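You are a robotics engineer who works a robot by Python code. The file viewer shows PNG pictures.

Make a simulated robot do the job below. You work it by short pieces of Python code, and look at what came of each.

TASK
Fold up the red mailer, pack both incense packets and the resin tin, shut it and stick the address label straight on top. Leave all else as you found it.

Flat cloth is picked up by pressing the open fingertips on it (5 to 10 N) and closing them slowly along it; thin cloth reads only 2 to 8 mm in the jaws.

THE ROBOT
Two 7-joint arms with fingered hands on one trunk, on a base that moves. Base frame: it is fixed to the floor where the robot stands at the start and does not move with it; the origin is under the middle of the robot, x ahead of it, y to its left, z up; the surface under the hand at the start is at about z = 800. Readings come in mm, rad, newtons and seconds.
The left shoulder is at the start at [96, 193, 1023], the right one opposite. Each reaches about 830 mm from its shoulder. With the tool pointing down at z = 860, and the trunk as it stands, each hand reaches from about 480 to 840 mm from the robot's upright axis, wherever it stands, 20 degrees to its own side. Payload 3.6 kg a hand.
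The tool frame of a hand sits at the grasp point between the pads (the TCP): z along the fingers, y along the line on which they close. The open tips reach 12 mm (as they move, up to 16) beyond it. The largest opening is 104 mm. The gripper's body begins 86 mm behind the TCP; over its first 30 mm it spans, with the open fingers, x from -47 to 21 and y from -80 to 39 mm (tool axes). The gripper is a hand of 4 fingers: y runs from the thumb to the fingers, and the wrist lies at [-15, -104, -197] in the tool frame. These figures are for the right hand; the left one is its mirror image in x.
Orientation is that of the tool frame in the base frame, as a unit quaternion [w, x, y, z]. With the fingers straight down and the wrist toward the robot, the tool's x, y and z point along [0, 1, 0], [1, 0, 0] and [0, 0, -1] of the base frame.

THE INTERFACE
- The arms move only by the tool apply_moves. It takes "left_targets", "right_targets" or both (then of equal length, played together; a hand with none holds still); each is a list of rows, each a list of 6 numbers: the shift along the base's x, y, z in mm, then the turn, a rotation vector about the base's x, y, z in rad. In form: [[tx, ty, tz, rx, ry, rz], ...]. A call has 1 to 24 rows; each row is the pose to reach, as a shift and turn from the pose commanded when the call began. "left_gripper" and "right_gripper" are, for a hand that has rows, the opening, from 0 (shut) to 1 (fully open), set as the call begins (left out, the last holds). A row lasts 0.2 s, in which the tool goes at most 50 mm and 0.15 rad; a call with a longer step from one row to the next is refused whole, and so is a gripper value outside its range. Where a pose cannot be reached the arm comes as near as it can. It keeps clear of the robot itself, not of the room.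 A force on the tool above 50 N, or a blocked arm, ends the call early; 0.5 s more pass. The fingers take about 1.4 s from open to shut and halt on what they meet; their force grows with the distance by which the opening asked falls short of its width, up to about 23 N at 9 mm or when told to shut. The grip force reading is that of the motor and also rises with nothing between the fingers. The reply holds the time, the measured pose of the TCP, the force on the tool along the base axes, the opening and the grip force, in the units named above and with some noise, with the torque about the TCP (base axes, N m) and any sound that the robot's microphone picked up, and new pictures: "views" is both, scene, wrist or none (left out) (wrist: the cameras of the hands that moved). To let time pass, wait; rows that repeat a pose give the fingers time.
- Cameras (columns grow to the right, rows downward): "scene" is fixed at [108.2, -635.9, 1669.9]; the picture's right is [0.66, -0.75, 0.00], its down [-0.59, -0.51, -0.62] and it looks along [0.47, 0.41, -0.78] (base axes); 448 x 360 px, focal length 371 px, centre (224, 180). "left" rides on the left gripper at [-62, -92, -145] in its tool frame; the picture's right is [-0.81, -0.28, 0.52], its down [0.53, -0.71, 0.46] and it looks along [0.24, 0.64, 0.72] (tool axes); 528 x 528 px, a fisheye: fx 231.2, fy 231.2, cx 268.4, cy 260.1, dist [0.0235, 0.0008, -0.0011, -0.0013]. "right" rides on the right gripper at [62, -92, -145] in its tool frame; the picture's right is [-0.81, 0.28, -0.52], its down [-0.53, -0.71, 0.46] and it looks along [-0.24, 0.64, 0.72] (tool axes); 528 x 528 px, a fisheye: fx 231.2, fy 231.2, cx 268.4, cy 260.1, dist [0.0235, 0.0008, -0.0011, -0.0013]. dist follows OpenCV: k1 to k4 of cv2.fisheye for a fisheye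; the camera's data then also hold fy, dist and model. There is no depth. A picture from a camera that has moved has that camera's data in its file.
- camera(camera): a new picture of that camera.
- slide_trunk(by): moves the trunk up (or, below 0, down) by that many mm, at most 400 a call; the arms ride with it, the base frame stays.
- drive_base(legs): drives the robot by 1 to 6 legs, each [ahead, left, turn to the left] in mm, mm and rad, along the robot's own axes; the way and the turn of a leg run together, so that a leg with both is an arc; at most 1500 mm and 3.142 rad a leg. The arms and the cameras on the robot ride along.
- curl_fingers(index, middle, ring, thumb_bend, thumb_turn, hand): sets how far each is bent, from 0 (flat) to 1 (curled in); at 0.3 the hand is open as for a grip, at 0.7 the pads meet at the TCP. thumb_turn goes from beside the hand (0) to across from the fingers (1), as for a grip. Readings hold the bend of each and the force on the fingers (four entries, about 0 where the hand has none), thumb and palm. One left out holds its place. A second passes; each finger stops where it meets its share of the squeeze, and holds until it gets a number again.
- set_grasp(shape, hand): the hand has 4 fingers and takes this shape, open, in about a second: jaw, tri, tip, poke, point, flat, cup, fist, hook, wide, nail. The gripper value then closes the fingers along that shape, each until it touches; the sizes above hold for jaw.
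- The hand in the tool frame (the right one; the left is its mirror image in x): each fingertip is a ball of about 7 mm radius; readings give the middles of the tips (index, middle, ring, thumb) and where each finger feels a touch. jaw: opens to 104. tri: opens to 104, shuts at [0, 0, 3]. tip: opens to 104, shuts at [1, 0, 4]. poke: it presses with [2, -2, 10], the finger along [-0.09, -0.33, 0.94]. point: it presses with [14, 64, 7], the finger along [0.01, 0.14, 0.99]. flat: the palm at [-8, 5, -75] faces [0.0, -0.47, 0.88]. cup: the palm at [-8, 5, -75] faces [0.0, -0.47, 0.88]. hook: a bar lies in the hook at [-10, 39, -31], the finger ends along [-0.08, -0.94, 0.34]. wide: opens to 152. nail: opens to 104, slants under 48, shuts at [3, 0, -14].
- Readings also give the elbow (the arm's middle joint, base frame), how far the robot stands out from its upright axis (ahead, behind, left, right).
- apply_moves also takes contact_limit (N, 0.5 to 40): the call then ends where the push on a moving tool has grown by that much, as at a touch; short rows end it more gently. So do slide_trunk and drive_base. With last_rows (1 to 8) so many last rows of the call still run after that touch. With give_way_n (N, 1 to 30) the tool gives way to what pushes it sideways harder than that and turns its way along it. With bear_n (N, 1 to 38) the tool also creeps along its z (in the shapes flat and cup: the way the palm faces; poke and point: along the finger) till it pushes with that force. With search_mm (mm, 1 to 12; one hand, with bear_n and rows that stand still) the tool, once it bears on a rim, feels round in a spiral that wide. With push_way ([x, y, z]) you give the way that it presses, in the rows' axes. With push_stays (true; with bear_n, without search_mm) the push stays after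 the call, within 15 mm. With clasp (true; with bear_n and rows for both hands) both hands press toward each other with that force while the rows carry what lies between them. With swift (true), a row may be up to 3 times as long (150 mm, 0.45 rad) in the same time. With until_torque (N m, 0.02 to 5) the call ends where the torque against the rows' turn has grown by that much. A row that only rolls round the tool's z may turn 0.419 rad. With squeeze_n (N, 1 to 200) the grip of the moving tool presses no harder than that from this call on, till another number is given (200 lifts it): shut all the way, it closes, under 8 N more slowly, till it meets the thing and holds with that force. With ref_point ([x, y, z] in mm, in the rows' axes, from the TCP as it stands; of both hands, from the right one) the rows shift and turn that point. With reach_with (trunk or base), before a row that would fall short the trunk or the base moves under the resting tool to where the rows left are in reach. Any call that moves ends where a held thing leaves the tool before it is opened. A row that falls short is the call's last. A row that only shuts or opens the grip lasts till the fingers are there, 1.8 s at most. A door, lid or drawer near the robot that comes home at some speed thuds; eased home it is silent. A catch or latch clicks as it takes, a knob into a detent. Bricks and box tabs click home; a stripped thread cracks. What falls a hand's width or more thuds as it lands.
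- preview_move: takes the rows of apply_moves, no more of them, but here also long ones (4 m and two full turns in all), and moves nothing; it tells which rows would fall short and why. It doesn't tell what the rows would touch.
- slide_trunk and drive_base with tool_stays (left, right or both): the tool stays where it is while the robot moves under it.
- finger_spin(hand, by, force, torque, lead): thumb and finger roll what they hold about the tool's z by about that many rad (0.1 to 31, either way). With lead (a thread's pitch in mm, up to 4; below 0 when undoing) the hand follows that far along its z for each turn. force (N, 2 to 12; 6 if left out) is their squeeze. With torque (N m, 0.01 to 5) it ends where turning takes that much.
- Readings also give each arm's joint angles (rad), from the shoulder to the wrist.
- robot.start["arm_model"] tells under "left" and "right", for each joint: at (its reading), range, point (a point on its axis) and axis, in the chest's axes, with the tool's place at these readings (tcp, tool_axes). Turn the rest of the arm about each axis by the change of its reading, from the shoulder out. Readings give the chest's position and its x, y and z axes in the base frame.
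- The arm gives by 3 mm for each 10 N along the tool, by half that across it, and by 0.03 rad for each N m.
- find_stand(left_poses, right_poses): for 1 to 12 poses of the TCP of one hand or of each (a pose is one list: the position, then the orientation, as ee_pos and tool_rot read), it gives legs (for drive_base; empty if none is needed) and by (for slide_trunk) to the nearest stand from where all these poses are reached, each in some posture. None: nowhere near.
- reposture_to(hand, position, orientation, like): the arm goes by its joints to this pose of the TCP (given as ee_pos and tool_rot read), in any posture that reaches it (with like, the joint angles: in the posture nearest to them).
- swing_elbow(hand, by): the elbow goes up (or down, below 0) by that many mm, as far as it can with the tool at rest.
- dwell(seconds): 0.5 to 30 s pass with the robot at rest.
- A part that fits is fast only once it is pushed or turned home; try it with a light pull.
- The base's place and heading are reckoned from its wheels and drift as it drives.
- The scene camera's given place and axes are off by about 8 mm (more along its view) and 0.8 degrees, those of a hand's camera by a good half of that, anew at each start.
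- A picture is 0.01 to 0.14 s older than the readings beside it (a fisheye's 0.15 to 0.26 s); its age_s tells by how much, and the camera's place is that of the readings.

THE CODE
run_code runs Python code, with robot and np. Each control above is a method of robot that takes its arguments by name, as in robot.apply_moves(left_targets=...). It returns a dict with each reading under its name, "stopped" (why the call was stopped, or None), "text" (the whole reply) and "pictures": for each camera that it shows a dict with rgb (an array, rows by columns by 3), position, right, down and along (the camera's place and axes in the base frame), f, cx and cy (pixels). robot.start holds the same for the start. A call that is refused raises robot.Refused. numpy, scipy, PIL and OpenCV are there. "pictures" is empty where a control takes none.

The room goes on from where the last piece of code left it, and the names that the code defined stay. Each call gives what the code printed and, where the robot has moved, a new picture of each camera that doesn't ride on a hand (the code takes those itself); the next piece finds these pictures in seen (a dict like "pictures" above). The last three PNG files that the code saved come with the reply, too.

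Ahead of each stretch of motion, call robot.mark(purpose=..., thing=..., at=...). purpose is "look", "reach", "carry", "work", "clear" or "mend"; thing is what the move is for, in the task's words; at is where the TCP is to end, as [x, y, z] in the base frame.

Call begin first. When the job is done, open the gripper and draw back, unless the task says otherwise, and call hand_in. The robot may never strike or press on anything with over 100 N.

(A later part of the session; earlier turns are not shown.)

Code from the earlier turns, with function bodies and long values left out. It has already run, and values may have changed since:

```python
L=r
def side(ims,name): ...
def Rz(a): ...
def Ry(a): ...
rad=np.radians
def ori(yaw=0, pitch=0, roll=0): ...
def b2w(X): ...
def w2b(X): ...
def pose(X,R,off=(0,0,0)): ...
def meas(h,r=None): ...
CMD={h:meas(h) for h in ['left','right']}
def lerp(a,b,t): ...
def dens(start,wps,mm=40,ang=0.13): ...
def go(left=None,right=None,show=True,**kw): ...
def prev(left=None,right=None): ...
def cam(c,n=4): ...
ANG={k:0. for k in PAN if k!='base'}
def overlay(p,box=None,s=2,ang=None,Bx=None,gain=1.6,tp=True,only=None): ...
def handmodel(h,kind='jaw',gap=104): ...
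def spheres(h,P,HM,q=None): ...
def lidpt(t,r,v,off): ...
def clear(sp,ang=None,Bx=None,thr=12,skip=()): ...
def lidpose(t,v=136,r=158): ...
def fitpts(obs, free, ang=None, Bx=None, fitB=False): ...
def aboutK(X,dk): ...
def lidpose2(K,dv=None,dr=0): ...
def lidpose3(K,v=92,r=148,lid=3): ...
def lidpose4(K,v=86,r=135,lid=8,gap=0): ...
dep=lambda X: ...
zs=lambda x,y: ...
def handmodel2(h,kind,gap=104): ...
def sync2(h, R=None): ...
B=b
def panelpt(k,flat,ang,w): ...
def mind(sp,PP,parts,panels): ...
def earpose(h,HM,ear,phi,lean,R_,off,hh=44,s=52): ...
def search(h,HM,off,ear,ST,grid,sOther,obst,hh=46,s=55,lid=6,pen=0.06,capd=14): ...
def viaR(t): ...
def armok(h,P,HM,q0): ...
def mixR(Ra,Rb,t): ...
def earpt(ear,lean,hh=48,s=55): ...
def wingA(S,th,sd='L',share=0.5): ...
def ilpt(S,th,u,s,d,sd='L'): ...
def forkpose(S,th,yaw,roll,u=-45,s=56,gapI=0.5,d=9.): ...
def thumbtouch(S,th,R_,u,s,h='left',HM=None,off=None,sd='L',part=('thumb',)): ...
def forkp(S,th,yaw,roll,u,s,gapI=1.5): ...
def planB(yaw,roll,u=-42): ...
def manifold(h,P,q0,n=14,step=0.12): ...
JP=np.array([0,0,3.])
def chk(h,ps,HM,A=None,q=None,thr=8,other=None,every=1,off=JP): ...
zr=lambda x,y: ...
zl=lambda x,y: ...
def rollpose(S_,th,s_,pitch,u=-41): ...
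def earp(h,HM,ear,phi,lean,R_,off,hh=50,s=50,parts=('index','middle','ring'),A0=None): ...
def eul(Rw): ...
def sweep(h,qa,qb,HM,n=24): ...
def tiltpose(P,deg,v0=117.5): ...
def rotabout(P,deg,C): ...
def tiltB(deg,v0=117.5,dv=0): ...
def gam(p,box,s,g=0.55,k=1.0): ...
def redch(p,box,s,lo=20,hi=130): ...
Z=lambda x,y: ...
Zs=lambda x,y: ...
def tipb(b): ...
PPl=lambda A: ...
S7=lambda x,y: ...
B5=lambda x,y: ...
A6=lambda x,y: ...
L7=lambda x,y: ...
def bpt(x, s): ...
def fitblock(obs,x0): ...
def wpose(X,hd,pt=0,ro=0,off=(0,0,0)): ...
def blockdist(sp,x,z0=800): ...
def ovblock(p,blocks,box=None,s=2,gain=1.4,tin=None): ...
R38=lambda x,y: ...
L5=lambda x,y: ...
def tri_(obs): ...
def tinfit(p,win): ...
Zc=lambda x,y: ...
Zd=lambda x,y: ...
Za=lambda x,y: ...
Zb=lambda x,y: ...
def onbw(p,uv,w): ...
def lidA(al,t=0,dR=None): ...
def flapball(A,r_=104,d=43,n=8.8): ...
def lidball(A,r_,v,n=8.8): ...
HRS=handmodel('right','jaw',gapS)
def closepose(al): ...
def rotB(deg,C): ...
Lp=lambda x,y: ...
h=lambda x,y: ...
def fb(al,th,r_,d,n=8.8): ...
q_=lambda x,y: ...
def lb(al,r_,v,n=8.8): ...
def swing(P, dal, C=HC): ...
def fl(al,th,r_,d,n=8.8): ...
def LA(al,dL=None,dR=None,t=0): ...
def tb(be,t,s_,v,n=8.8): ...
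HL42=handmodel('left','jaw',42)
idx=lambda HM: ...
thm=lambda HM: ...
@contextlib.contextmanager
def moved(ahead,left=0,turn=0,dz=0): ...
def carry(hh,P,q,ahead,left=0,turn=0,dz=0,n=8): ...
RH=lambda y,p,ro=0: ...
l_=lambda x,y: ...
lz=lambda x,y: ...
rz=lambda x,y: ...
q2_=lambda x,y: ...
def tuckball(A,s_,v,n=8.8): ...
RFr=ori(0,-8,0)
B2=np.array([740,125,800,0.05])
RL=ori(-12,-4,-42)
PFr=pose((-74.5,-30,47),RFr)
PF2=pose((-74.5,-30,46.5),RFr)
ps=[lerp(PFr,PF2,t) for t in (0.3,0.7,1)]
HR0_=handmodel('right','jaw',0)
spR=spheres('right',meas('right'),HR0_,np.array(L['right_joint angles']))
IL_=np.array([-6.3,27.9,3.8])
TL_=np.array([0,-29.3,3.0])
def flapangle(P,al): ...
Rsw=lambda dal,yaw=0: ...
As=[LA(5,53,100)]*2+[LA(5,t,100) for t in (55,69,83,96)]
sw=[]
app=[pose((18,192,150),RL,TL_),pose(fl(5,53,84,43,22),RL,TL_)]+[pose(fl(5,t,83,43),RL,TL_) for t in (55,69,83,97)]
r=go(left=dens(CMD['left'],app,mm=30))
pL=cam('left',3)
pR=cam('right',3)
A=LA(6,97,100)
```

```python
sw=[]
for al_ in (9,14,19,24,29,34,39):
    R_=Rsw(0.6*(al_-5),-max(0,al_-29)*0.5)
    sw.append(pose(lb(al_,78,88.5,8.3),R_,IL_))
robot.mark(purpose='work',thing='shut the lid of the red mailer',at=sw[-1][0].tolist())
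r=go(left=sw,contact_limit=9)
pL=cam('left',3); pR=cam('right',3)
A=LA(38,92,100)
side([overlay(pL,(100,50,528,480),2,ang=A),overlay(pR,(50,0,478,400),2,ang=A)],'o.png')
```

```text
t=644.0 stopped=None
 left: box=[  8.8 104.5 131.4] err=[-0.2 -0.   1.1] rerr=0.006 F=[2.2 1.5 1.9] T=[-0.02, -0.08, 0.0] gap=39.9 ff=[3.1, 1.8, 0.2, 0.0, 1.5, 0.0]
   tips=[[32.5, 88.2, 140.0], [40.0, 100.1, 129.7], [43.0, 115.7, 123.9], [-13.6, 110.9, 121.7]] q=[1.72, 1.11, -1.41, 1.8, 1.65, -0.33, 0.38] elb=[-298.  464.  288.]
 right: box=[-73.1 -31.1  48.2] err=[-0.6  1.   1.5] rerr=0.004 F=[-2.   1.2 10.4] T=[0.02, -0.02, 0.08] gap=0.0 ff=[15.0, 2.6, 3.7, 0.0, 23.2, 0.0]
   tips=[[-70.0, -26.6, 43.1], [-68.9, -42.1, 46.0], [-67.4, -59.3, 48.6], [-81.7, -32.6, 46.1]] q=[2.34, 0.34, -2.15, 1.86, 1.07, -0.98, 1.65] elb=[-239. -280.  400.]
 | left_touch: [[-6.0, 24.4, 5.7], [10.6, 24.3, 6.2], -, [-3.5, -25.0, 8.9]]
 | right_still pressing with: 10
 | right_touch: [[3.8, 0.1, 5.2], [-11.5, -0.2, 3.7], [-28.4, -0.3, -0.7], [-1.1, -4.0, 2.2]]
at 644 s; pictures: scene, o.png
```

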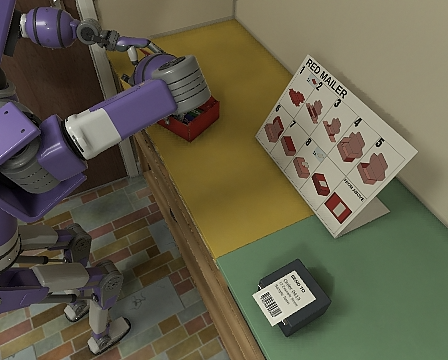

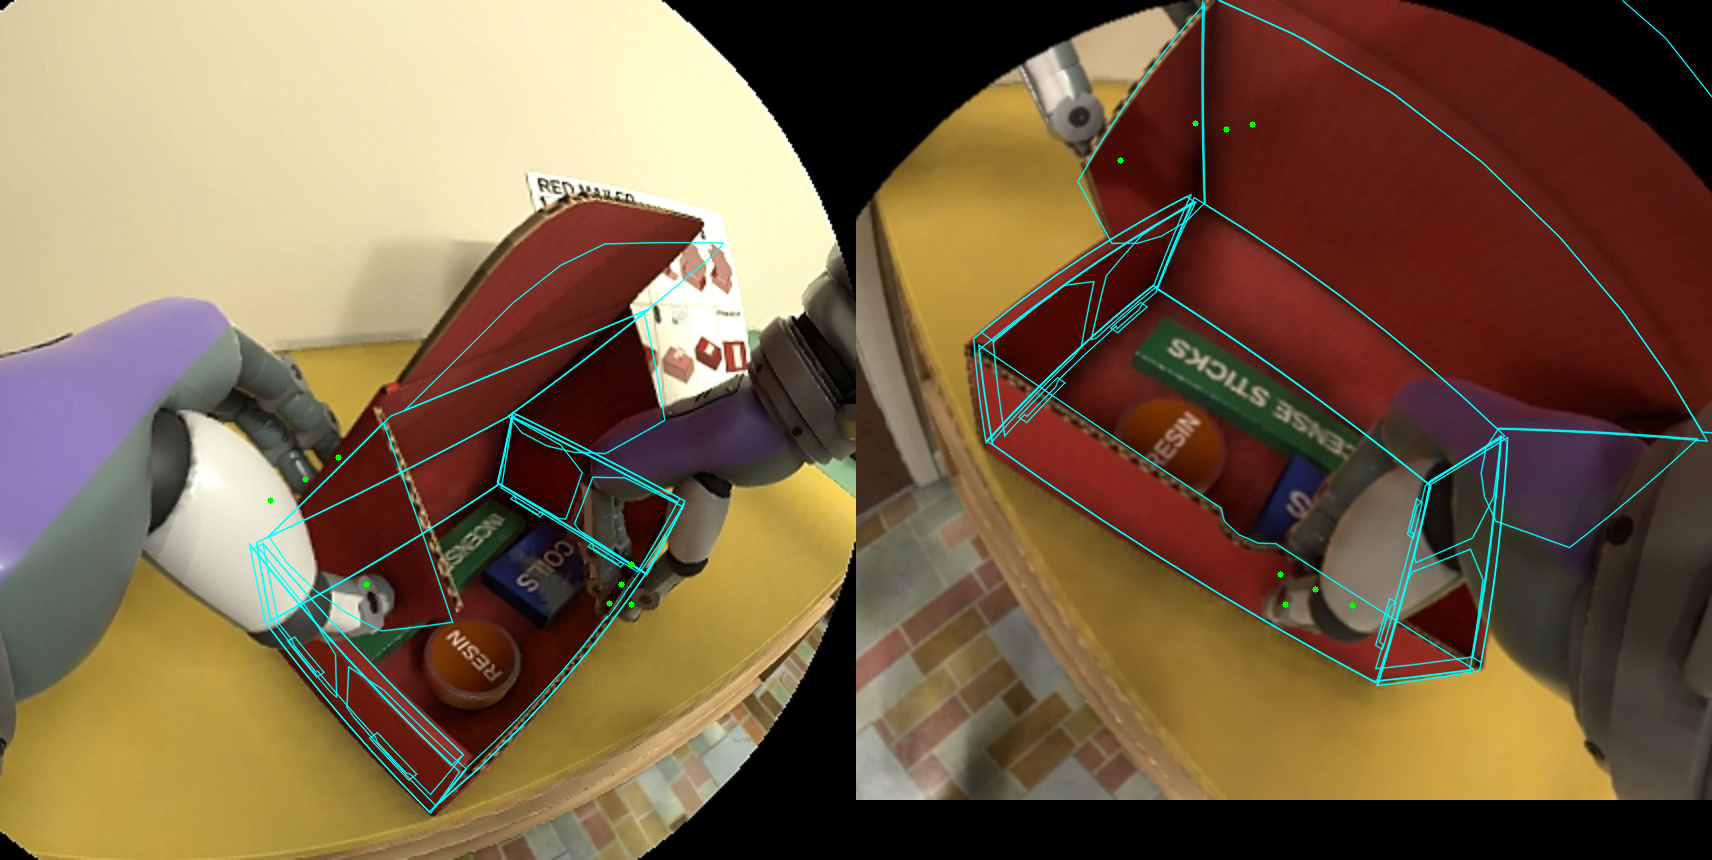

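```python
pL=cam('left',6); pR=cam('right',6)
side([gam(pR,(130,30,260,200),6,0.55),gam(pL,(330,180,480,350),6,0.5)],'o.png')
l2=lambda x,y:np.array([x/2+100,y/2+50])
a,b=fitpts([(pL,'lid',(290.5,106),l2(385,385)),(pL,'lid',(290.5,-106),l2(631,304)),(pL,'dL',(263,167),l2(460,611))],['lid','dL','K'],ang=A)
```

```text
{'lid': 28.8, 'dL': 91.8, 'K': 95.0}  [-1.8  2.   7.2 -4.1 -1.4 -1.6]
at 644 s; pictures: o.png
```

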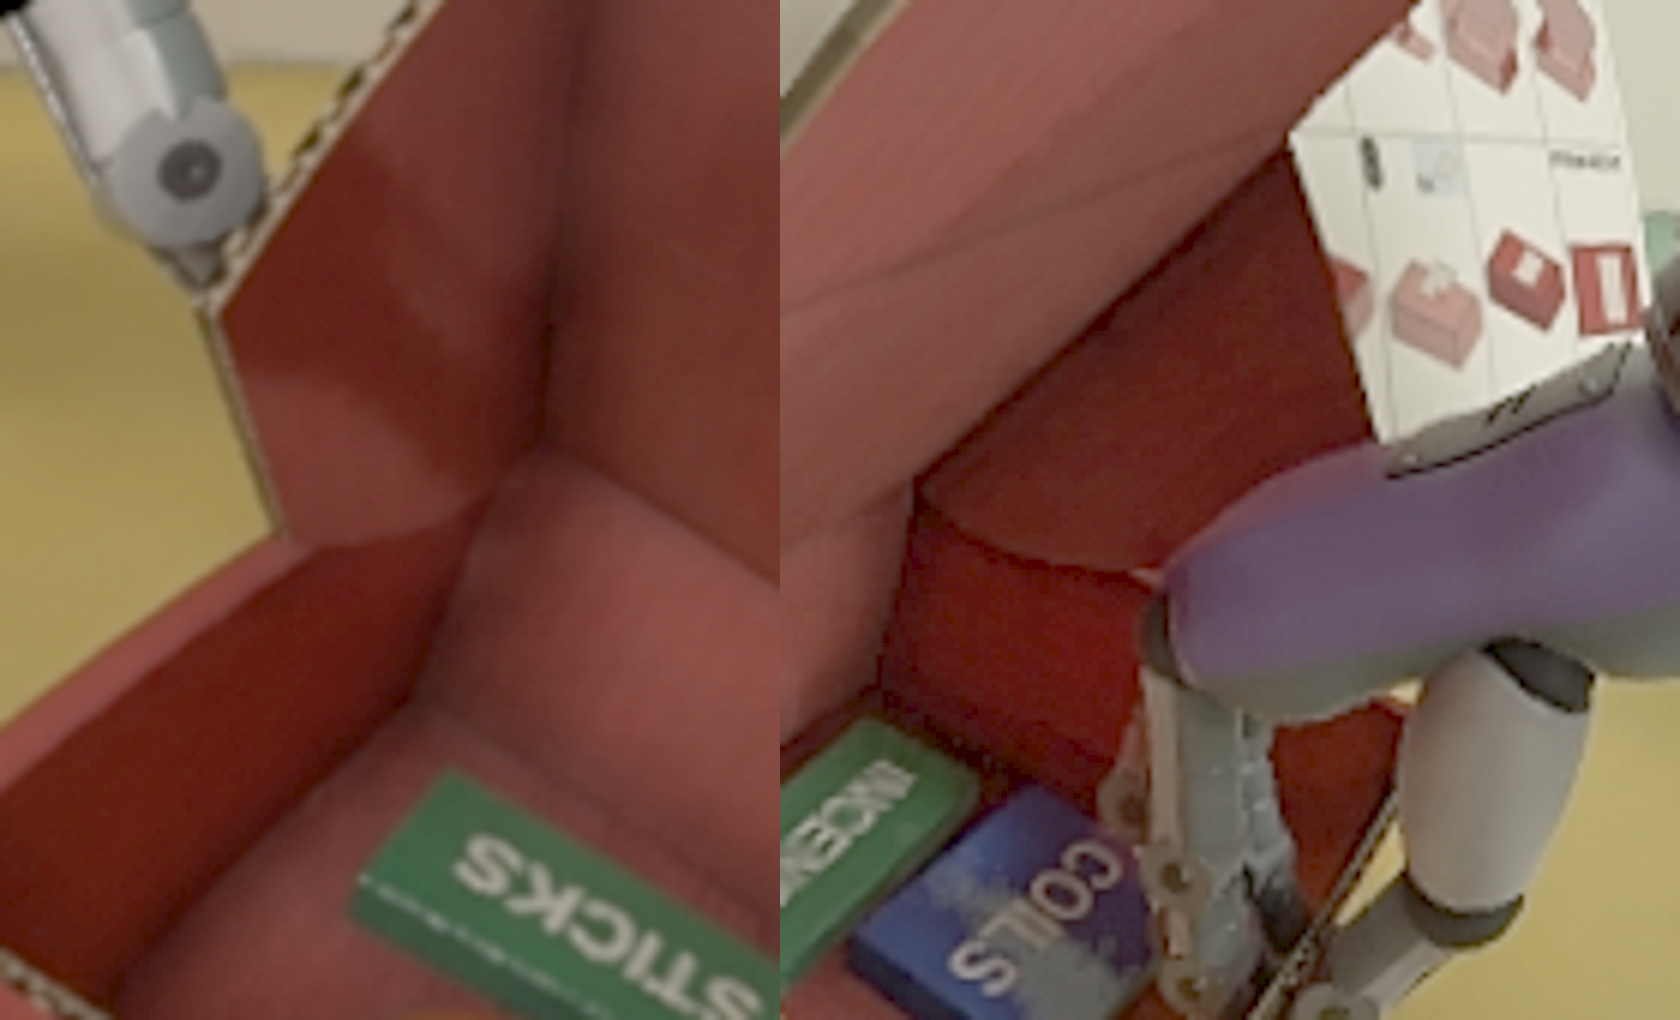

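```python
R39=Rsw(20.4,-5); Rend=ori(-62,10,-3)
def leftsw(al_):
    f=np.clip((al_-39)/(86-39),0,1)
    R_=mixR(R39,Rend,f)
    # keep the lowest of index/middle on the lid
    n_=np.array([np.cos(rad(al_)),0,np.sin(rad(al_))])
    dm=n_@(R_@(np.array([11,27.9,3.5])-IL_))
    return pose(lb(al_,78,88.5,8.3+max(0,-dm-1)),R_,IL_)
als=[44,49,54,60,66,72,78,83,87]
ps=[leftsw(a_) for a_ in als]
for a_,P in zip(als,ps):
    n_=P[1].T@Rz(B[3])@np.array([-np.cos(rad(a_)),0,-np.sin(rad(a_))]); print(a_,n_.round(2),w2b(P[0]+P[1]@TL_).round(0))
qq=chk('left',ps,HL42,[LA(a_,90,100) for a_ in als],thr=6,off=IL_)
for p_,al_ in [(-8,44),(0,49),(8,54),(12,56),(15,60)]:
    Pp=pose((-72.8,-31,44.5),ori(-0,p_,0),JP)
    print(p_,al_,clear(spheres('right',Pp,HR0_,np.array(L['right_joint angles'])),LA(al_,90,100),thr=25,skip=('base','eFR','eFL')))
    Pp=pose((-76,-31,86),ori(-0,p_,0),JP)
    print('   up',clear(spheres('right',Pp,HRS,np.array(L['right_joint angles'])),LA(al_,90,100),thr=25,skip=('base','eFR','eFL')))
```

```text
44 [ 0.   -0.83  0.56] [-21. 116. 116.]
49 [-0.01 -0.77  0.64] [-24. 120. 111.]
54 [-0.03 -0.71  0.71] [-26. 124. 107.]
60 [-0.04 -0.62  0.78] [-28. 128. 102.]
66 [-0.05 -0.53  0.85] [-29. 131.  96.]
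72 [-0.05 -0.43  0.9 ] [-28. 135.  90.]
78 [-0.04 -0.33  0.94] [-28. 138.  85.]
83 [-0.02 -0.25  0.97] [-26. 140.  80.]
87 [ 0.01 -0.2   0.98] [-25. 141.  76.]
  0 [ 26.  89. 135.] e 0 [ 1.7  1.1 -1.4  1.8  1.7 -0.4  0.2] h103 w138 index-lid:-1 middle-lid:-1 middle-dL:1 ring-lid:4 ring-dL:4 thumb-dL:1 
  1 [ 20.  89. 131.] e 0 [ 1.7  1.1 -1.4  1.8  1.8 -0.4  0.1] h103 w139 index-lid:-1 middle-lid:-1 middle-dL:1 ring-lid:5 ring-dL:5 thumb-dL:5 
  2 [ 16.  89. 126.] e 0 [ 1.7  1.1 -1.4  1.8  1.8 -0.5  0. ] h104 w139 index-lid:-1 middle-lid:-1 middle-dL:2 ring-lid:5 ring-dL:5 
  3 [ 10.  89. 119.] e 0 [ 1.7  1.1 -1.4  1.8  1.8 -0.5 -0.1] h105 w140 index-lid:-1 middle-lid:-1 middle-dL:2 ring-lid:5 ring-dL:5 
  4 [  6.  89. 113.] e 0 [ 1.7  1.1 -1.4  1.8  1.8 -0.6 -0.2] h107 w142 index-lid:-1 middle-lid:-1 middle-dL:2 ring-lid:5 ring-dL:5 
  5 [  2.  89. 105.] e 0 [ 1.7  1.  -1.4  1.7  1.8 -0.6 -0.2] h109 w143 index-lid:-1 middle-lid:-1 middle-dL:3 ring-lid:4 ring-dL:5 
  6 [-1. 89. 98.] e 0 [ 1.8  1.  -1.4  1.7  1.8 -0.7 -0.3] h110 w145 index-lid:-1 middle-lid:-1 middle-dL:3 ring-lid:4 ring-dL:4 
  7 [-3. 89. 91.] e 0 [ 1.8  1.  -1.4  1.7  1.7 -0.7 -0.4] h109 w147 index-lid:-1 middle-lid:-1 middle-dL:4 ring-lid:3 ring-dL:4 
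  8 [-4. 89. 86.] e 0 [ 1.8  1.  -1.4  1.7  1.7 -0.7 -0.4] h109 w148 index-lid:-1 middle-lid:-1 middle-dL:4 ring-lid:3 ring-dL:3 
-8 44 index-F:1 middle-F:1 ring-F:3 ring-dR:23 thumb-F:-4 thenar-F:21 palm-dR:20 flange-tuck:13
   up index-F:20 index-lid:7 index-tuck:8 middle-F:20 middle-lid:7 middle-tuck:9 ring-F:23 ring-lid:6 ring-tuck:7 thumb-F:24 palm-lid:2 palm-tuck:1 flange-tuck:8
0 49 index-F:1 middle-F:1 ring-F:2 ring-dR:24 thumb-F:-4 thenar-F:23 palm-lid:22 palm-tuck:24 palm-dR:21 flange-tuck:20
   up index-F:22 index-lid:2 index-tuck:-2 middle-F:22 middle-lid:1 middle-tuck:-1 ring-F:25 ring-lid:2 ring-tuck:-2 thumb-F:22 thenar-tuck:23 palm-lid:3 palm-tuck:-7 flange-tuck:15
8 54 index-F:1 index-lid:21 index-tuck:22 middle-F:1 middle-lid:21 middle-tuck:22 ring-F:2 ring-lid:20 ring-tuck:21 ring-dR:25 thumb-F:-4 palm-lid:16 palm-tuck:16
   up index-F:23 index-lid:5 index-tuck:-7 middle-F:23 middle-lid:-1 middle-tuck:-7 ring-lid:-1 ring-tuck:-7 thumb-F:20 thenar-tuck:19 palm-lid:13 palm-tuck:-14 flange-tuck:23
12 56 index-F:1 index-lid:19 index-tuck:19 middle-F:1 middle-lid:19 middle-tuck:19 ring-F:1 ring-lid:18 ring-tuck:18 thumb-F:-4 palm-lid:15 palm-tuck:14
   up index-F:24 index-lid:5 index-tuck:-6 middle-F:24 middle-lid:-4 middle-tuck:-9 ring-lid:-1 ring-tuck:-8 thumb-F:19 thenar-tuck:20 palm-lid:19 palm-tuck:-14
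15 60 index-F:1 index-lid:11 index-tuck:10 middle-F:1 middle-lid:10 middle-tuck:10 ring-F:1 ring-lid:11 ring-tuck:10 thumb-F:-5 palm-lid:9 palm-tuck:5 flange-tuck:24
   up index-F:25 index-lid:1 index-tuck:-9 middle-F:25 middle-lid:-8 middle-tuck:-5 ring-lid:-8 ring-tuck:-8 thumb-F:19 thenar-tuck:14 palm-lid:25 palm-tuck:-5
at 644 s; pictures: none, as the robot has not moved
```

```python
sync2('right',PF2[1])
X0=w2b(meas('right')[0]+meas('right')[1]@JP); print(X0)
X0[2]-=1
pr=[pose(X0,ori(0,p_,0),JP) for p_ in (-4,2,8,13)]
pl=[leftsw(a_) for a_ in (41,45,49.5,54)]
for P,a_ in zip(pr,(41,45,49.5,54)): print(clear(spheres('right',P,HR0_,np.array(L['right_joint angles'])),LA(a_,90,100),thr=22,skip=('base','eFR','eFL','F')))
r=go(left=pl,right=pr,right_gripper=0.0,squeeze_n=7)
pL=cam('left',3); pR=cam('right',3)
A=LA(51,90,100)
side([overlay(pL,(100,50,528,480),2,ang=A),overlay(pR,(50,0,478,400),2,ang=A)],'o.png')
```

```text
right cmd-meas [ 0.4 -1.6 -6.4] fit 1.0
[-73.5197 -31.1254  45.2259]
palm-dR:18
palm-dR:20

palm-lid:21 palm-tuck:20
t=645.5 stopped=stopped in row 4 (left hand): the held thing left the tool; the commanded pose is now the measured one
 left: box=[  1.7 108.8 124.7] err=[0. 0. 0.] rerr=0.000 F=[ 1.3 -0.6  2.2] T=[-0.03, -0.01, 0.02] gap=40.1 ff=[1.9, 0.3, 0.1, 0.0, 0.1, 0.1]
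   tips=[[22.7, 88.9, 132.8], [30.4, 101.4, 124.3], [40.2, 114.2, 121.0], [-22.9, 120.9, 112.7]] q=[1.73, 1.11, -1.38, 1.8, 1.73, -0.44, 0.15] elb=[-296.  458.  283.]
 right: box=[-73.2 -31.6  49.3] err=[0. 0. 0.] rerr=0.000 F=[ 0.6 -1.2  0.1] T=[-0.01, -0.01, 0.07] gap=0.0 ff=[3.9, 0.8, 3.2, 0.0, 8.5, 0.1]
   tips=[[-67.7, -24.5, 44.6], [-65.9, -42.2, 47.4], [-66.3, -59.6, 50.5], [-80.2, -31.0, 45.6]] q=[2.33, 0.35, -2.2, 2.06, 0.63, -1.16, 1.99] elb=[-242. -289.  389.]
 | left_touch: [[-6.9, 23.2, 6.6], -, -, -]
 | right_touch: [[5.8, -0.6, 4.4], [-10.9, 1.0, 2.7], [-28.7, 1.9, -0.4], [0.1, -2.4, 3.3]]
 | stopped in row 4 (left hand): the held thing left the tool; the commanded pose is now the measured one
at 646 s; pictures: scene, o.png
```

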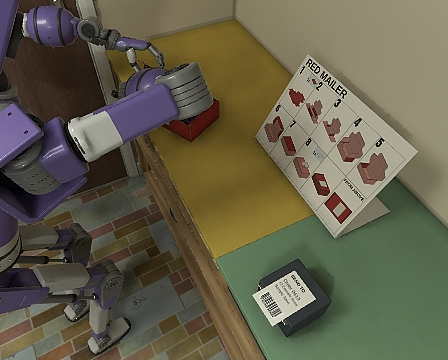

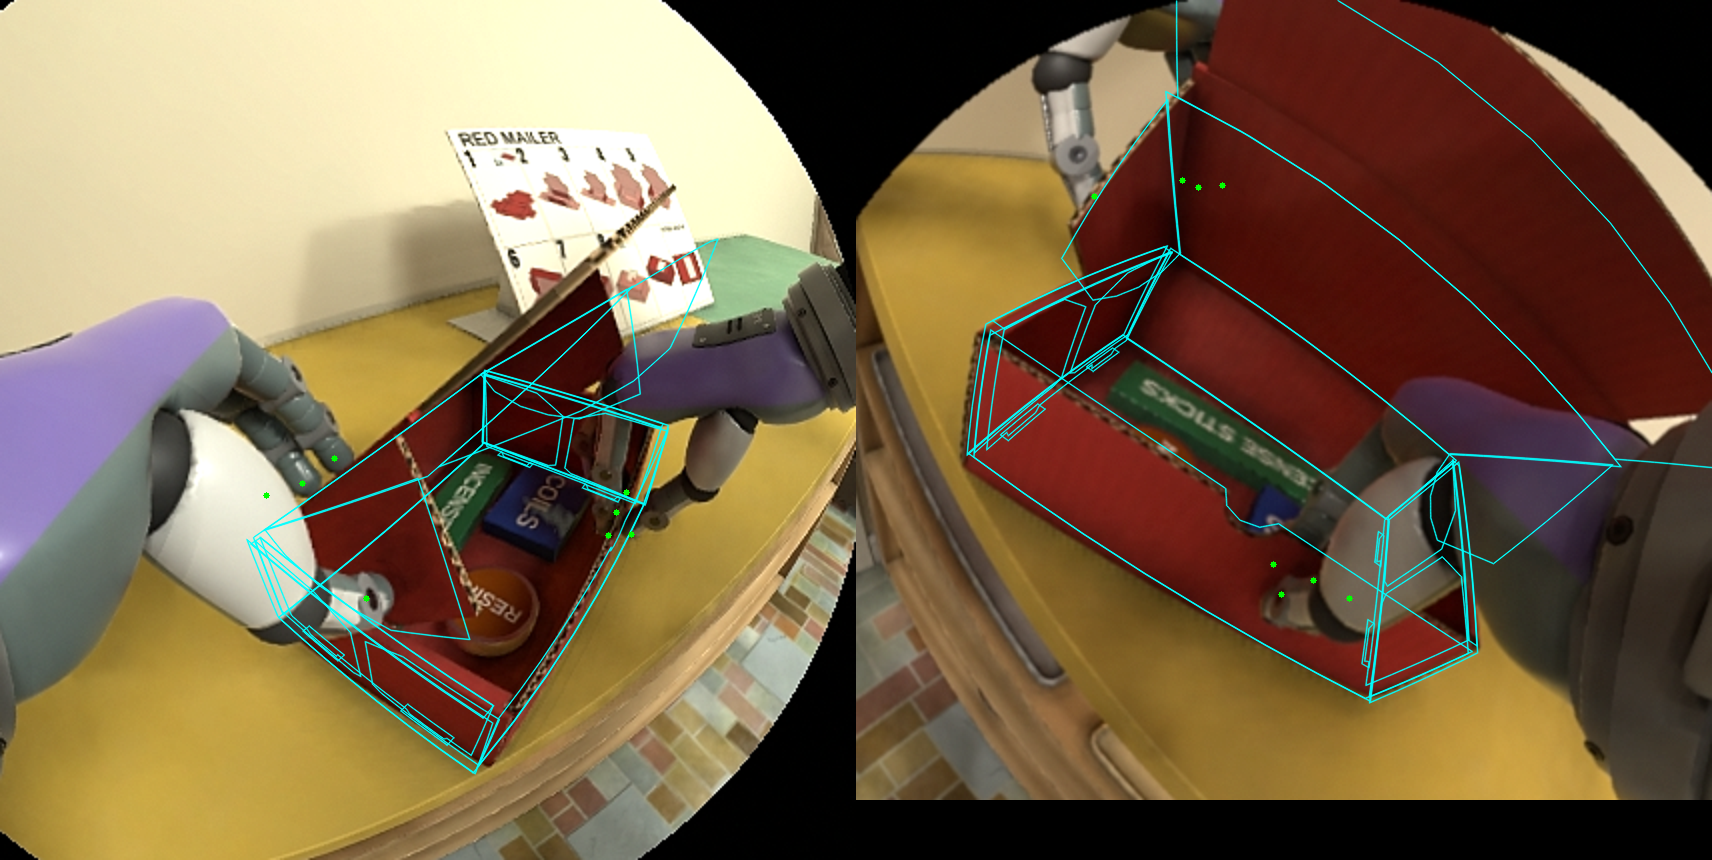

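```python
r2=lambda x,y:np.array([(x-856)/2+50,y/2])
obs=[(pL,'lid',(290.5,106),l2(412,412)),(pL,'lid',(290.5,-106),l2(598,268)),(pL,'dL',(263,167),l2(481,615)),(pL,'tuck',(350,-95),l2(674,186)),(pL,'F',(-145.5,113),l2(508,722)),(pL,'base',(-75,116),l2(488,767)),
(pR,'lid',(290.5,106),r2(1198,64)),(pR,'dL',(263,167),r2(1071,222)),(pR,'F',(-145.5,113),r2(977,337)),(pR,'base',(-75,116),r2(962,462)),(pR,'base',(-75,-116),r2(1370,700))]
a,b=fitpts(obs,['lid','dL','K','F'],ang=A,fitB=True); print(w2b(b[:3]))
side([overlay(pL,(100,50,528,480),2,ang=a,Bx=b),overlay(pR,(50,0,478,400),2,ang=a,Bx=b)],'o.png')
print(eul(CMD['right'][1]),eul(CMD['left'][1]))
```

```text
{'lid': 41.7, 'dL': 89.0, 'K': 91.6, 'F': 89.1} [736.101 127.973 800.      0.099] [-2.7  4.1  4.8 -5.5 -0.7 -1.1  1.   4.2  3.7 -2.1 -0.2  3.3 -0.7 -3.   1.3 -3.1  3.8  1.   0.4  1.5  1.4 -2.8]
[-0.7459  0.6637  0.    ]
[ 0.  8. -0.] [-39.  20. -27.]
at 646 s; pictures: o.png
```

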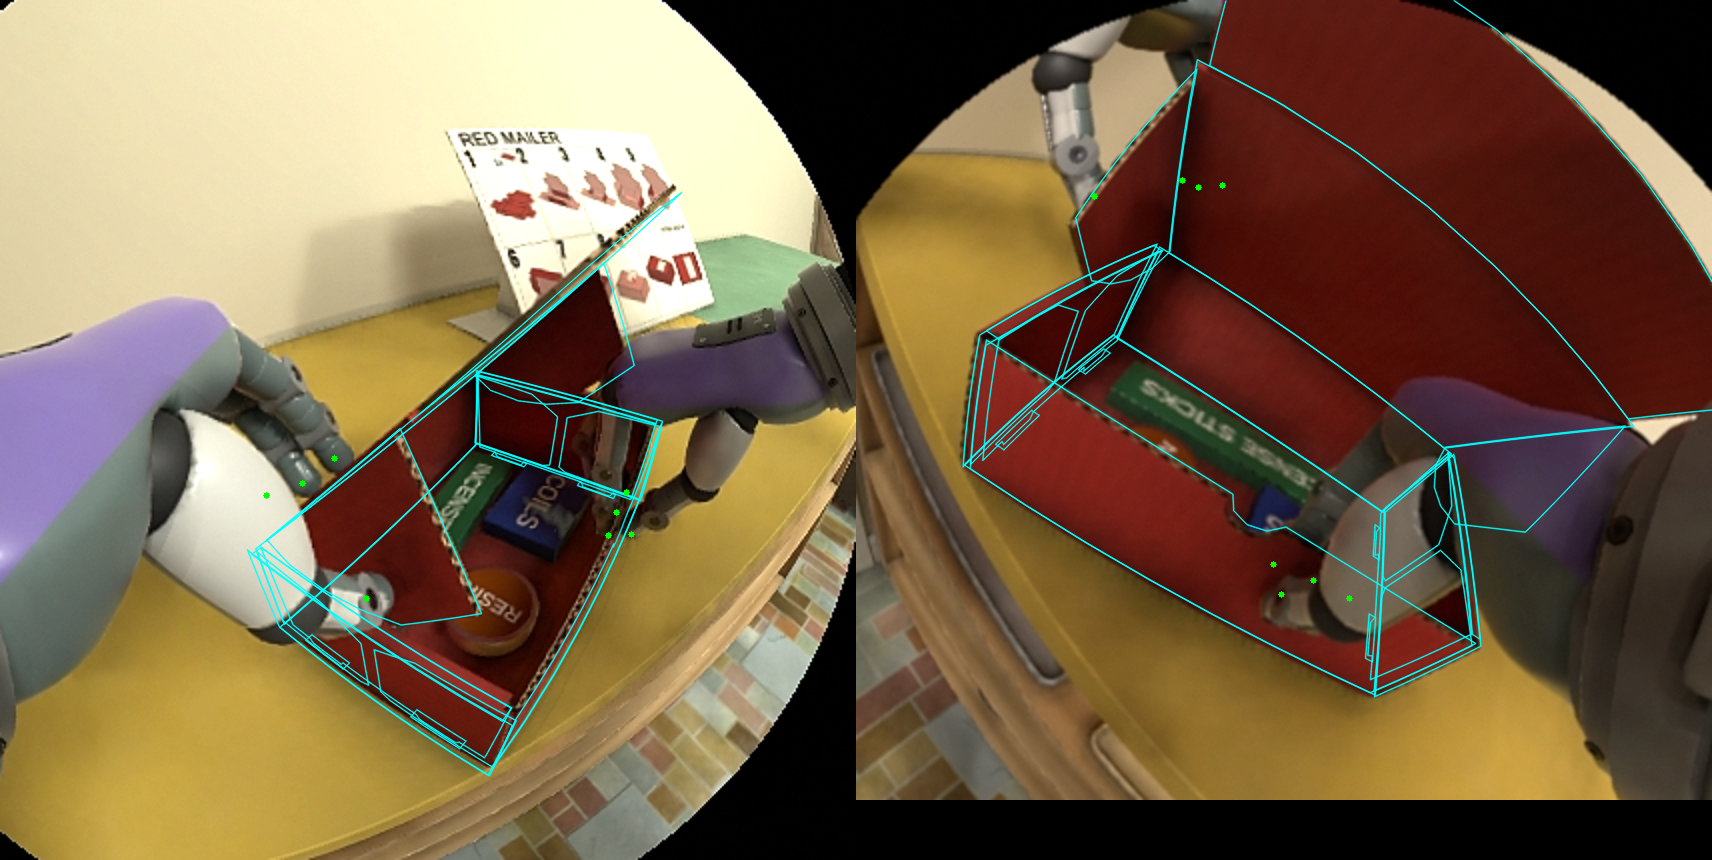

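```python
B[:]=b; ANG.update(K=91.5,F=89,lid=41.8,dL=89)
HC=np.array([72.6,0,73.])
PL0=CMD['left']; I0=w2b(PL0[0]+PL0[1]@IL_); RL0=Rz(-B[3])@PL0[1]; print(I0)
al0=43.3
def leftsw(al_,press=0):
    f=np.clip((al_-al0)/(86-al0),0,1)**1.3
    R_=mixR(Ry(-rad(0.5*(al_-al0)))@RL0,Rend,f)
    X=HC+Ry(-rad(al_-al0))@(I0-HC); X[2]-=press
    return pose(X,R_,IL_)
XR=w2b(CMD['right'][0]+CMD['right'][1]@JP); print(XR); yR=-2.8
HR31=handmodel('right','jaw',31)
ex=[((XR[0],XR[1],47),11,0,45),((XR[0],XR[1],48),15,10,46.5),((XR[0]+1,XR[1],50),19,20,48),((XR[0]+1,XR[1],54),23,28,49),((-76,XR[1],62),26,31,50),((-85,XR[1],72),28,31,51),((-103,-30,82),28,31,52),((-130,-27,92),26,31,53),((-160,-22,104),22,31,55)]
pr=[pose(X,ori(yR,p_,0),JP) for X,p_,g,a_ in ex]
qq=chk('right',pr,[handmodel('right','jaw',g) for X,p_,g,a_ in ex],[LA(a_,89,100) for X,p_,g,a_ in ex],thr=16)
pl=[leftsw(a_,1.5) for X,p_,g,a_ in ex]
als=[60,66,72,78,83,87]
chk('left',pl[-1:]+[leftsw(a_) for a_ in als],HL42,[LA(a_,89,100) for a_ in [55]+als],thr=6,off=TL_)
```

```text
[ 26.4195  87.5356 132.9327]
[-73.4947 -28.7287  46.3277]
  0 [-73. -29.  47.] e 0 [ 2.3  0.3 -2.2  2.1  0.6 -1.2  2. ]  index-F:0 middle-F:0 ring-F:-1 thumb-F:-3 
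  1 [-73. -29.  48.] e 0 [ 2.3  0.3 -2.2  2.1  0.5 -1.3  2.1]  index-F:5 middle-F:4 ring-F:4 thumb-F:1 
  2 [-72. -29.  50.] e 0 [ 2.3  0.3 -2.2  2.1  0.4 -1.3  2.1]  index-F:10 middle-F:10 ring-F:9 thumb-F:5 
  3 [-72. -29.  54.] e 0 [ 2.3  0.3 -2.3  2.2  0.3 -1.4  2.2]  index-F:11 middle-F:14 ring-F:12 thumb-F:8 
  4 [-76. -29.  62.] e 0 [ 2.3  0.3 -2.3  2.2  0.2 -1.5  2.2]  index-F:12 middle-F:11 ring-F:10 thumb-F:12 
  5 [-85. -29.  72.] e 0 [ 2.3  0.3 -2.3  2.2  0.2 -1.5  2.2]  index-F:6 middle-F:5 ring-F:7 
  6 [-103.  -30.   82.] e 0 [ 2.3  0.3 -2.3  2.3  0.2 -1.6  2.2]  index-F:12 middle-F:12 
  7 [-130.  -27.   92.] e 0 [ 2.3  0.3 -2.2  2.4  0.3 -1.7  2.2]   
  8 [-160.  -22.  104.] e 0 [ 2.3  0.3 -2.2  2.5  0.4 -1.7  2.2]   
  0 [-22. 126.  99.] e 0 [ 1.7  1.1 -1.4  1.8  1.7 -0.4  0. ] h104 w137 index-lid:-3 middle-lid:-1 middle-dL:2 ring-lid:5 ring-dL:5 
  1 [-23. 128.  95.] e 0 [ 1.7  1.1 -1.4  1.8  1.7 -0.4 -0. ] h105 w137 index-lid:-2 middle-lid:0 middle-dL:3 
  2 [-24. 131.  90.] e 0 [ 1.7  1.1 -1.4  1.8  1.6 -0.4 -0.1] h107 w138 index-lid:-2 middle-lid:0 middle-dL:4 
  3 [-25. 134.  85.] e 0 [ 1.7  1.1 -1.4  1.8  1.6 -0.5 -0.2] h109 w139 index-lid:-2 middle-lid:0 middle-dL:4 ring-lid:6 ring-dL:6 
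  4 [-25. 137.  81.] e 0 [ 1.8  1.1 -1.4  1.8  1.6 -0.6 -0.2] h112 w141 index-lid:-2 middle-lid:-1 middle-dL:4 ring-lid:5 ring-dL:5 
  5 [-24. 139.  78.] e 0 [ 1.8  1.  -1.4  1.8  1.6 -0.7 -0.3] h110 w143 index-lid:-2 middle-lid:-2 middle-dL:4 ring-lid:3 ring-dL:4 
  6 [-24. 140.  75.] e 0 [ 1.8  1.  -1.4  1.8  1.7 -0.7 -0.3] h109 w145 index-lid:-2 middle-lid:-2 middle-dL:4 ring-lid:2 ring-dL:2
at 646 s; pictures: none, as the robot has not moved
```

```python
pr=pr[:8]+[pose((-156,-12,106),ori(-2,18,0),JP)]
robot.mark(purpose='work',thing='shut the lid of the red mailer; right hand out of its way',at=pr[-1][0].tolist())
r=go(left=pl,right=pr,right_gripper=0.30,squeeze_n=200)
pL=cam('left',3); pR=cam('right',3)
A=LA(55,89,100)
side([overlay(pL,(100,50,528,480),2,ang=A),overlay(pR,(50,0,478,400),2,ang=A)],'o.png')
```

```text
t=647.9 stopped=None
 left: box=[ -2.3 109.7 112. ] err=[-1.4 -0.1  0. ] rerr=0.008 F=[0.7 1.2 3.6] T=[-0.08, -0.04, 0.05] gap=39.5 ff=[3.9, 0.0, 0.1, 0.1, 0.0, 0.1]
   tips=[[13.8, 86.9, 120.6], [25.4, 97.7, 114.6], [36.8, 110.1, 113.3], [-23.9, 124.3, 97.5]] q=[1.7, 1.12, -1.38, 1.84, 1.68, -0.4, 0.02] elb=[-280.  478.  283.]
 right: box=[-159.   -11.7  106.5] err=[-2.1  0.3 -2.4] rerr=0.004 F=[-0.3  0.3 -0.1] T=[0.01, -0.01, 0.0] gap=32.0 ff=[0.0, 0.0, 0.0, 0.1, 0.0, 0.0]
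   tips=[[-136.0, -6.0, 110.0], [-136.6, -23.7, 110.3], [-138.6, -40.4, 113.6], [-180.5, -10.9, 96.9]] q=[2.27, 0.37, -2.05, 2.46, 0.48, -1.65, 2.12] elb=[-257. -280.  377.]
 | left_touch: [[-7.0, 24.9, 7.7], -, -, -]
at 648 s; pictures: scene, o.png
```

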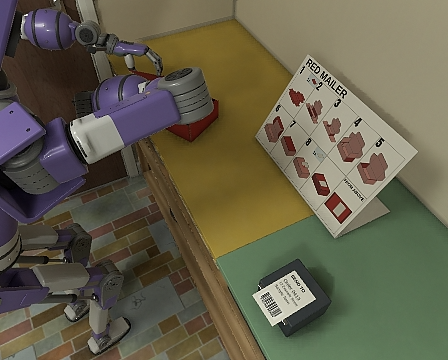

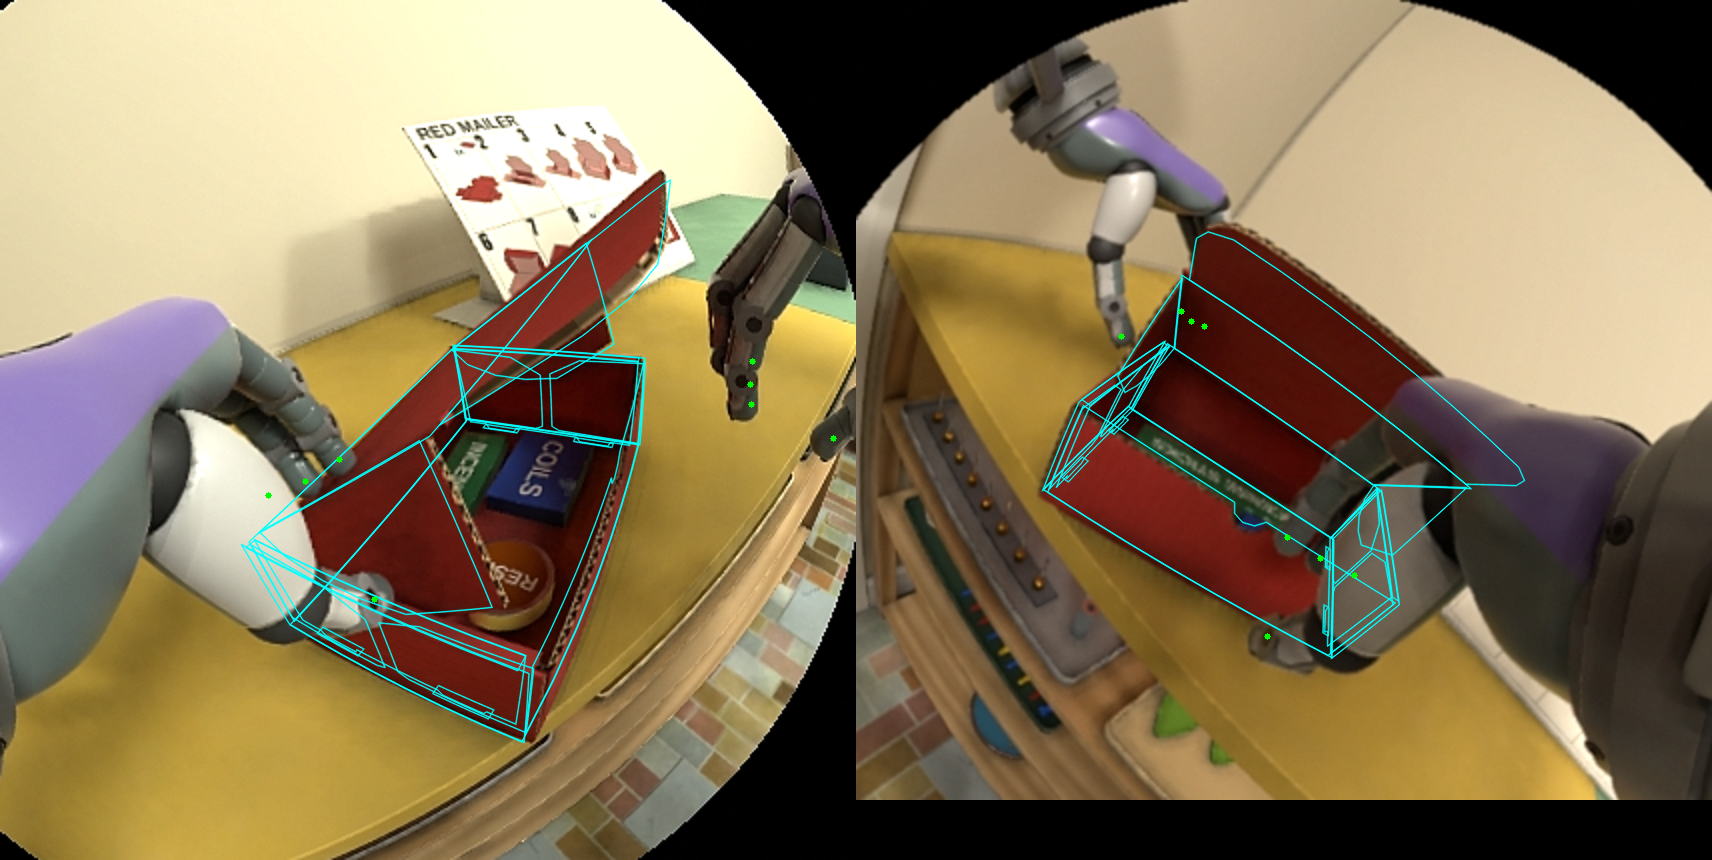

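```python
pL=cam('left',8)
bx=(300,200,440,400)
gam(pL,bx,7,0.5).save('o.png')
obs=[(pL,'dL',(263,167),l2(506,607)),(pL,'dR',(263,-167),l2(613,341)),(pL,'F',(-145.5,113),l2(550,668)),(pL,'base',(-75,116),l2(533,738)),(pL,'base',(-75,-116),l2(638,444)),(pL,'SR',(-75.5,-188),l2(644,361)),
(pR,'F',(-145.5,113),r2(1070,412)),(pR,'base',(-75,116),r2(1040,490))]
a,b=fitpts(obs,['lid','F','dR'],ang=A,fitB=True); print(w2b(b[:3]))
```

```text
{'lid': 53.0, 'F': 87.3, 'dR': 101.6} [733.345 128.251 800.      0.118] [-1.3  0.2  0.2  0.2  1.1  0.8 -0.3  2.2  0.3 -0.5  0.1 -2.5  3.6 -1.1 -0.3  1.8]
[-2.7148  0.5498  0.    ]
at 648 s; pictures: o.png
```

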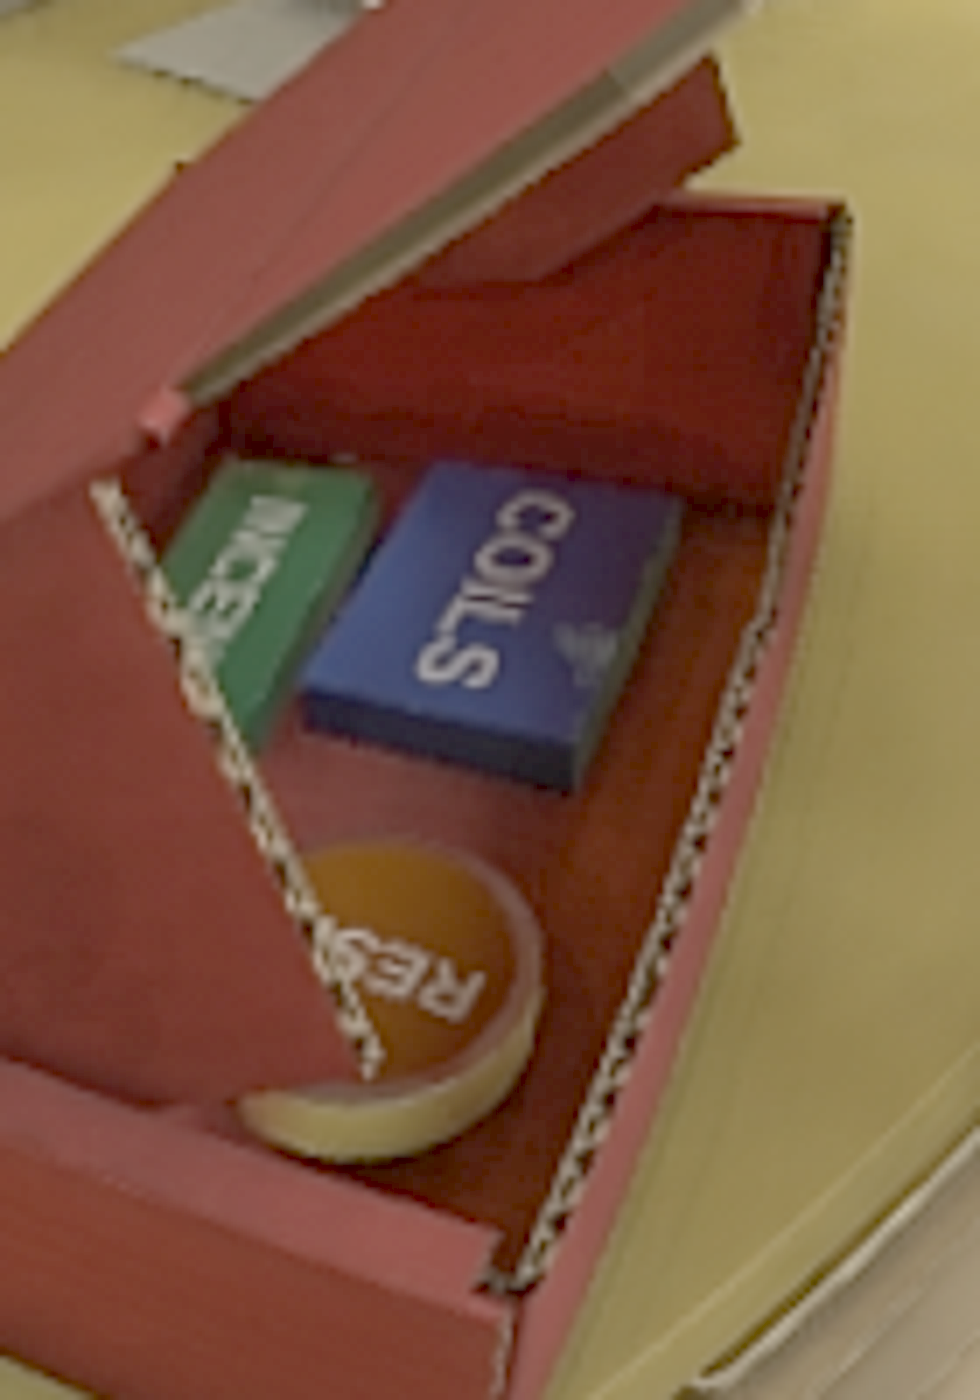

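```python
B[:]=b; ANG.update(lid=53,F=88,dR=101)
z7=lambda x,y:np.array([x/7+300-0.43,y/7+200-0.43])
for nm,uv,w in [('coils',(433,462),17),('coils',(682,495),17),('coils',(580,745),17),('coils',(303,688),17),('coilsbot',(575,790),2.4),('sticks',(228,463),15),('sticks',(372,472),15),('tin front',(540,950),24),('wall floor',(730,515),2.4),('wall floor',(250,440),2.4),('wall top in',(800,218),74)]:
    print(nm,onbw(pL,z7(*uv),w))
for al_ in (80,85,88,90):
    A=LA(al_,89,101); print(al_,[w2b(panelpt('dR',uv,A,1.2)).round(1) if np.linalg.norm(panelpt('dR',uv,A,1.2))>500 else panelpt('dR',uv,A,1.2).round(1) for uv in [(263,-167),(213,-167)]])
```

```text
coils [ 10.8 -89.   17. ]
coils [-44.4 -89.6  17. ]
coils [-43.1 -14.5  17. ]
coils [ 10.  -14.2  17. ]
coilsbot [-41.6 -17.7   2.4]
sticks [ 57.2 -80.8  15. ]
sticks [ 23.8 -85.1  15. ]
tin front [-52.1  35.6  24. ]
wall floor [ -52.4 -104.8    2.4]
wall floor [  65.6 -107.6    2.4]
wall top in [ -65.2 -103.7   74. ]
80 [array([-52.5, -94.4,  34.4]), array([ -3.3, -94.4,  25.8])]
85 [array([-48.7, -94.4,  23.7]), array([  1.1, -94.4,  19.3])]
88 [array([-45.9, -94.4,  17.4]), array([  4.1, -94.4,  15.7])]
90 [array([-43.9, -94.4,  13.3]), array([  6.1, -94.4,  13.3])]
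at 648 s; pictures: none, as the robot has not moved
```

```python
PL0=CMD['left']; I0=w2b(PL0[0]+PL0[1]@IL_); RL0=Rz(-B[3])@PL0[1]; print(I0); al0=55.5
als=[57,61,67,74,80,85,87]
pl=[leftsw(a_) for a_ in als]
wr=[((-168,10,120),9),((-178,20,136),2),((-178,22,146),0),((-172,20,152),0),((-162,16,153),1),((-148,12,150),2),((-132,8,144),3)]
pr=[pose(X,ori(0,p_,0),JP) for X,p_ in wr]
chk('right',pr,HR31,[LA(a_,89,101) for a_ in als],thr=25)
chk('left',pl,HL42,[LA(a_,89,101) for a_ in als],thr=3,off=IL_)
prev(left=pl,right=pr)
```

```text
[ 19.572   86.6333 120.8226]
  0 [-168.   10.  120.] e 0 [ 2.3  0.4 -1.9  2.4  0.7 -1.5  2. ]   
  1 [-178.   20.  136.] e 0 [ 2.4  0.4 -1.8  2.4  1.  -1.5  1.9]  middle-tuck:18 ring-tuck:22 
  2 [-178.   22.  146.] e 0 [ 2.4  0.4 -1.8  2.3  1.1 -1.4  1.9]  middle-tuck:18 ring-tuck:20 
  3 [-172.   20.  152.] e 0 [ 2.4  0.4 -1.8  2.3  1.1 -1.4  1.8]  index-tuck:22 middle-tuck:21 ring-tuck:23 
  4 [-162.   16.  153.] e 0 [ 2.4  0.4 -1.8  2.3  1.  -1.4  1.8]   
  5 [-148.   12.  150.] e 0 [ 2.4  0.4 -1.8  2.3  1.  -1.4  1.8]   
  6 [-132.    8.  144.] e 0 [ 2.4  0.4 -1.8  2.2  1.  -1.4  1.8]   
  0 [ 18.  87. 119.] e 0 [ 1.7  1.1 -1.4  1.8  1.7 -0.4  0. ] h104 w137 index-lid:0 middle-lid:2 
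  1 [ 15.  87. 116.] e 0 [ 1.7  1.1 -1.4  1.9  1.6 -0.4  0. ] h105 w137 index-lid:0 middle-lid:2 
  2 [ 11.  87. 109.] e 0 [ 1.7  1.1 -1.4  1.9  1.6 -0.4 -0. ] h107 w137 index-lid:0 middle-lid:2 
  3 [  7.  87. 102.] e 0 [ 1.7  1.1 -1.4  1.9  1.6 -0.5 -0.1] h110 w138 index-lid:0 middle-lid:1 
  4 [ 5. 87. 95.] e 0 [ 1.8  1.1 -1.4  1.8  1.6 -0.6 -0.2] h112 w140 index-lid:0 middle-lid:1 
  5 [ 3. 87. 89.] e 0 [ 1.8  1.  -1.4  1.8  1.6 -0.7 -0.2] h110 w144 index-lid:0 middle-lid:0 
  6 [ 2. 87. 86.] e 0 [ 1.8  1.  -1.4  1.8  1.6 -0.7 -0.2] h109 w144 index-lid:0 middle-lid:-1 
every row is in reach
left fingertips at the last pose, as now bent (base frame): [[725.0, 215.0, 884.0], [739.0, 224.0, 884.0], [752.0, 234.0, 887.0], [697.0, 264.0, 875.0]]
right fingertips at the last pose, as now bent (base frame): [[623.0, 129.0, 942.0], [625.0, 112.0, 943.0], [627.0, 95.0, 946.0], [578.0, 117.0, 940.0]]
at 648 s; pictures: scene
```

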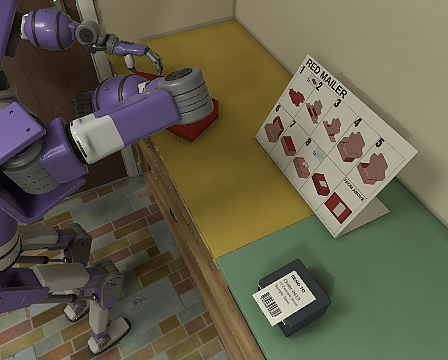

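```python
robot.mark(purpose='work',thing='shut the lid of the red mailer',at=pl[-1][0].tolist())
r=go(left=pl,right=pr)
pL=cam('left',4); pR=cam('right',4)
A=LA(86,89,101)
side([overlay(pL,(100,50,528,480),2,ang=A),overlay(pR,(50,50,478,480),2,ang=A)],'o.png')
```

```text
Traceback (most recent call last):
  File "code270", line 2, in <module>
    r=go(left=pl,right=pr)
Refused: row 1 steps farther than a row can; nothing moved
at 648 s; pictures: scene
```

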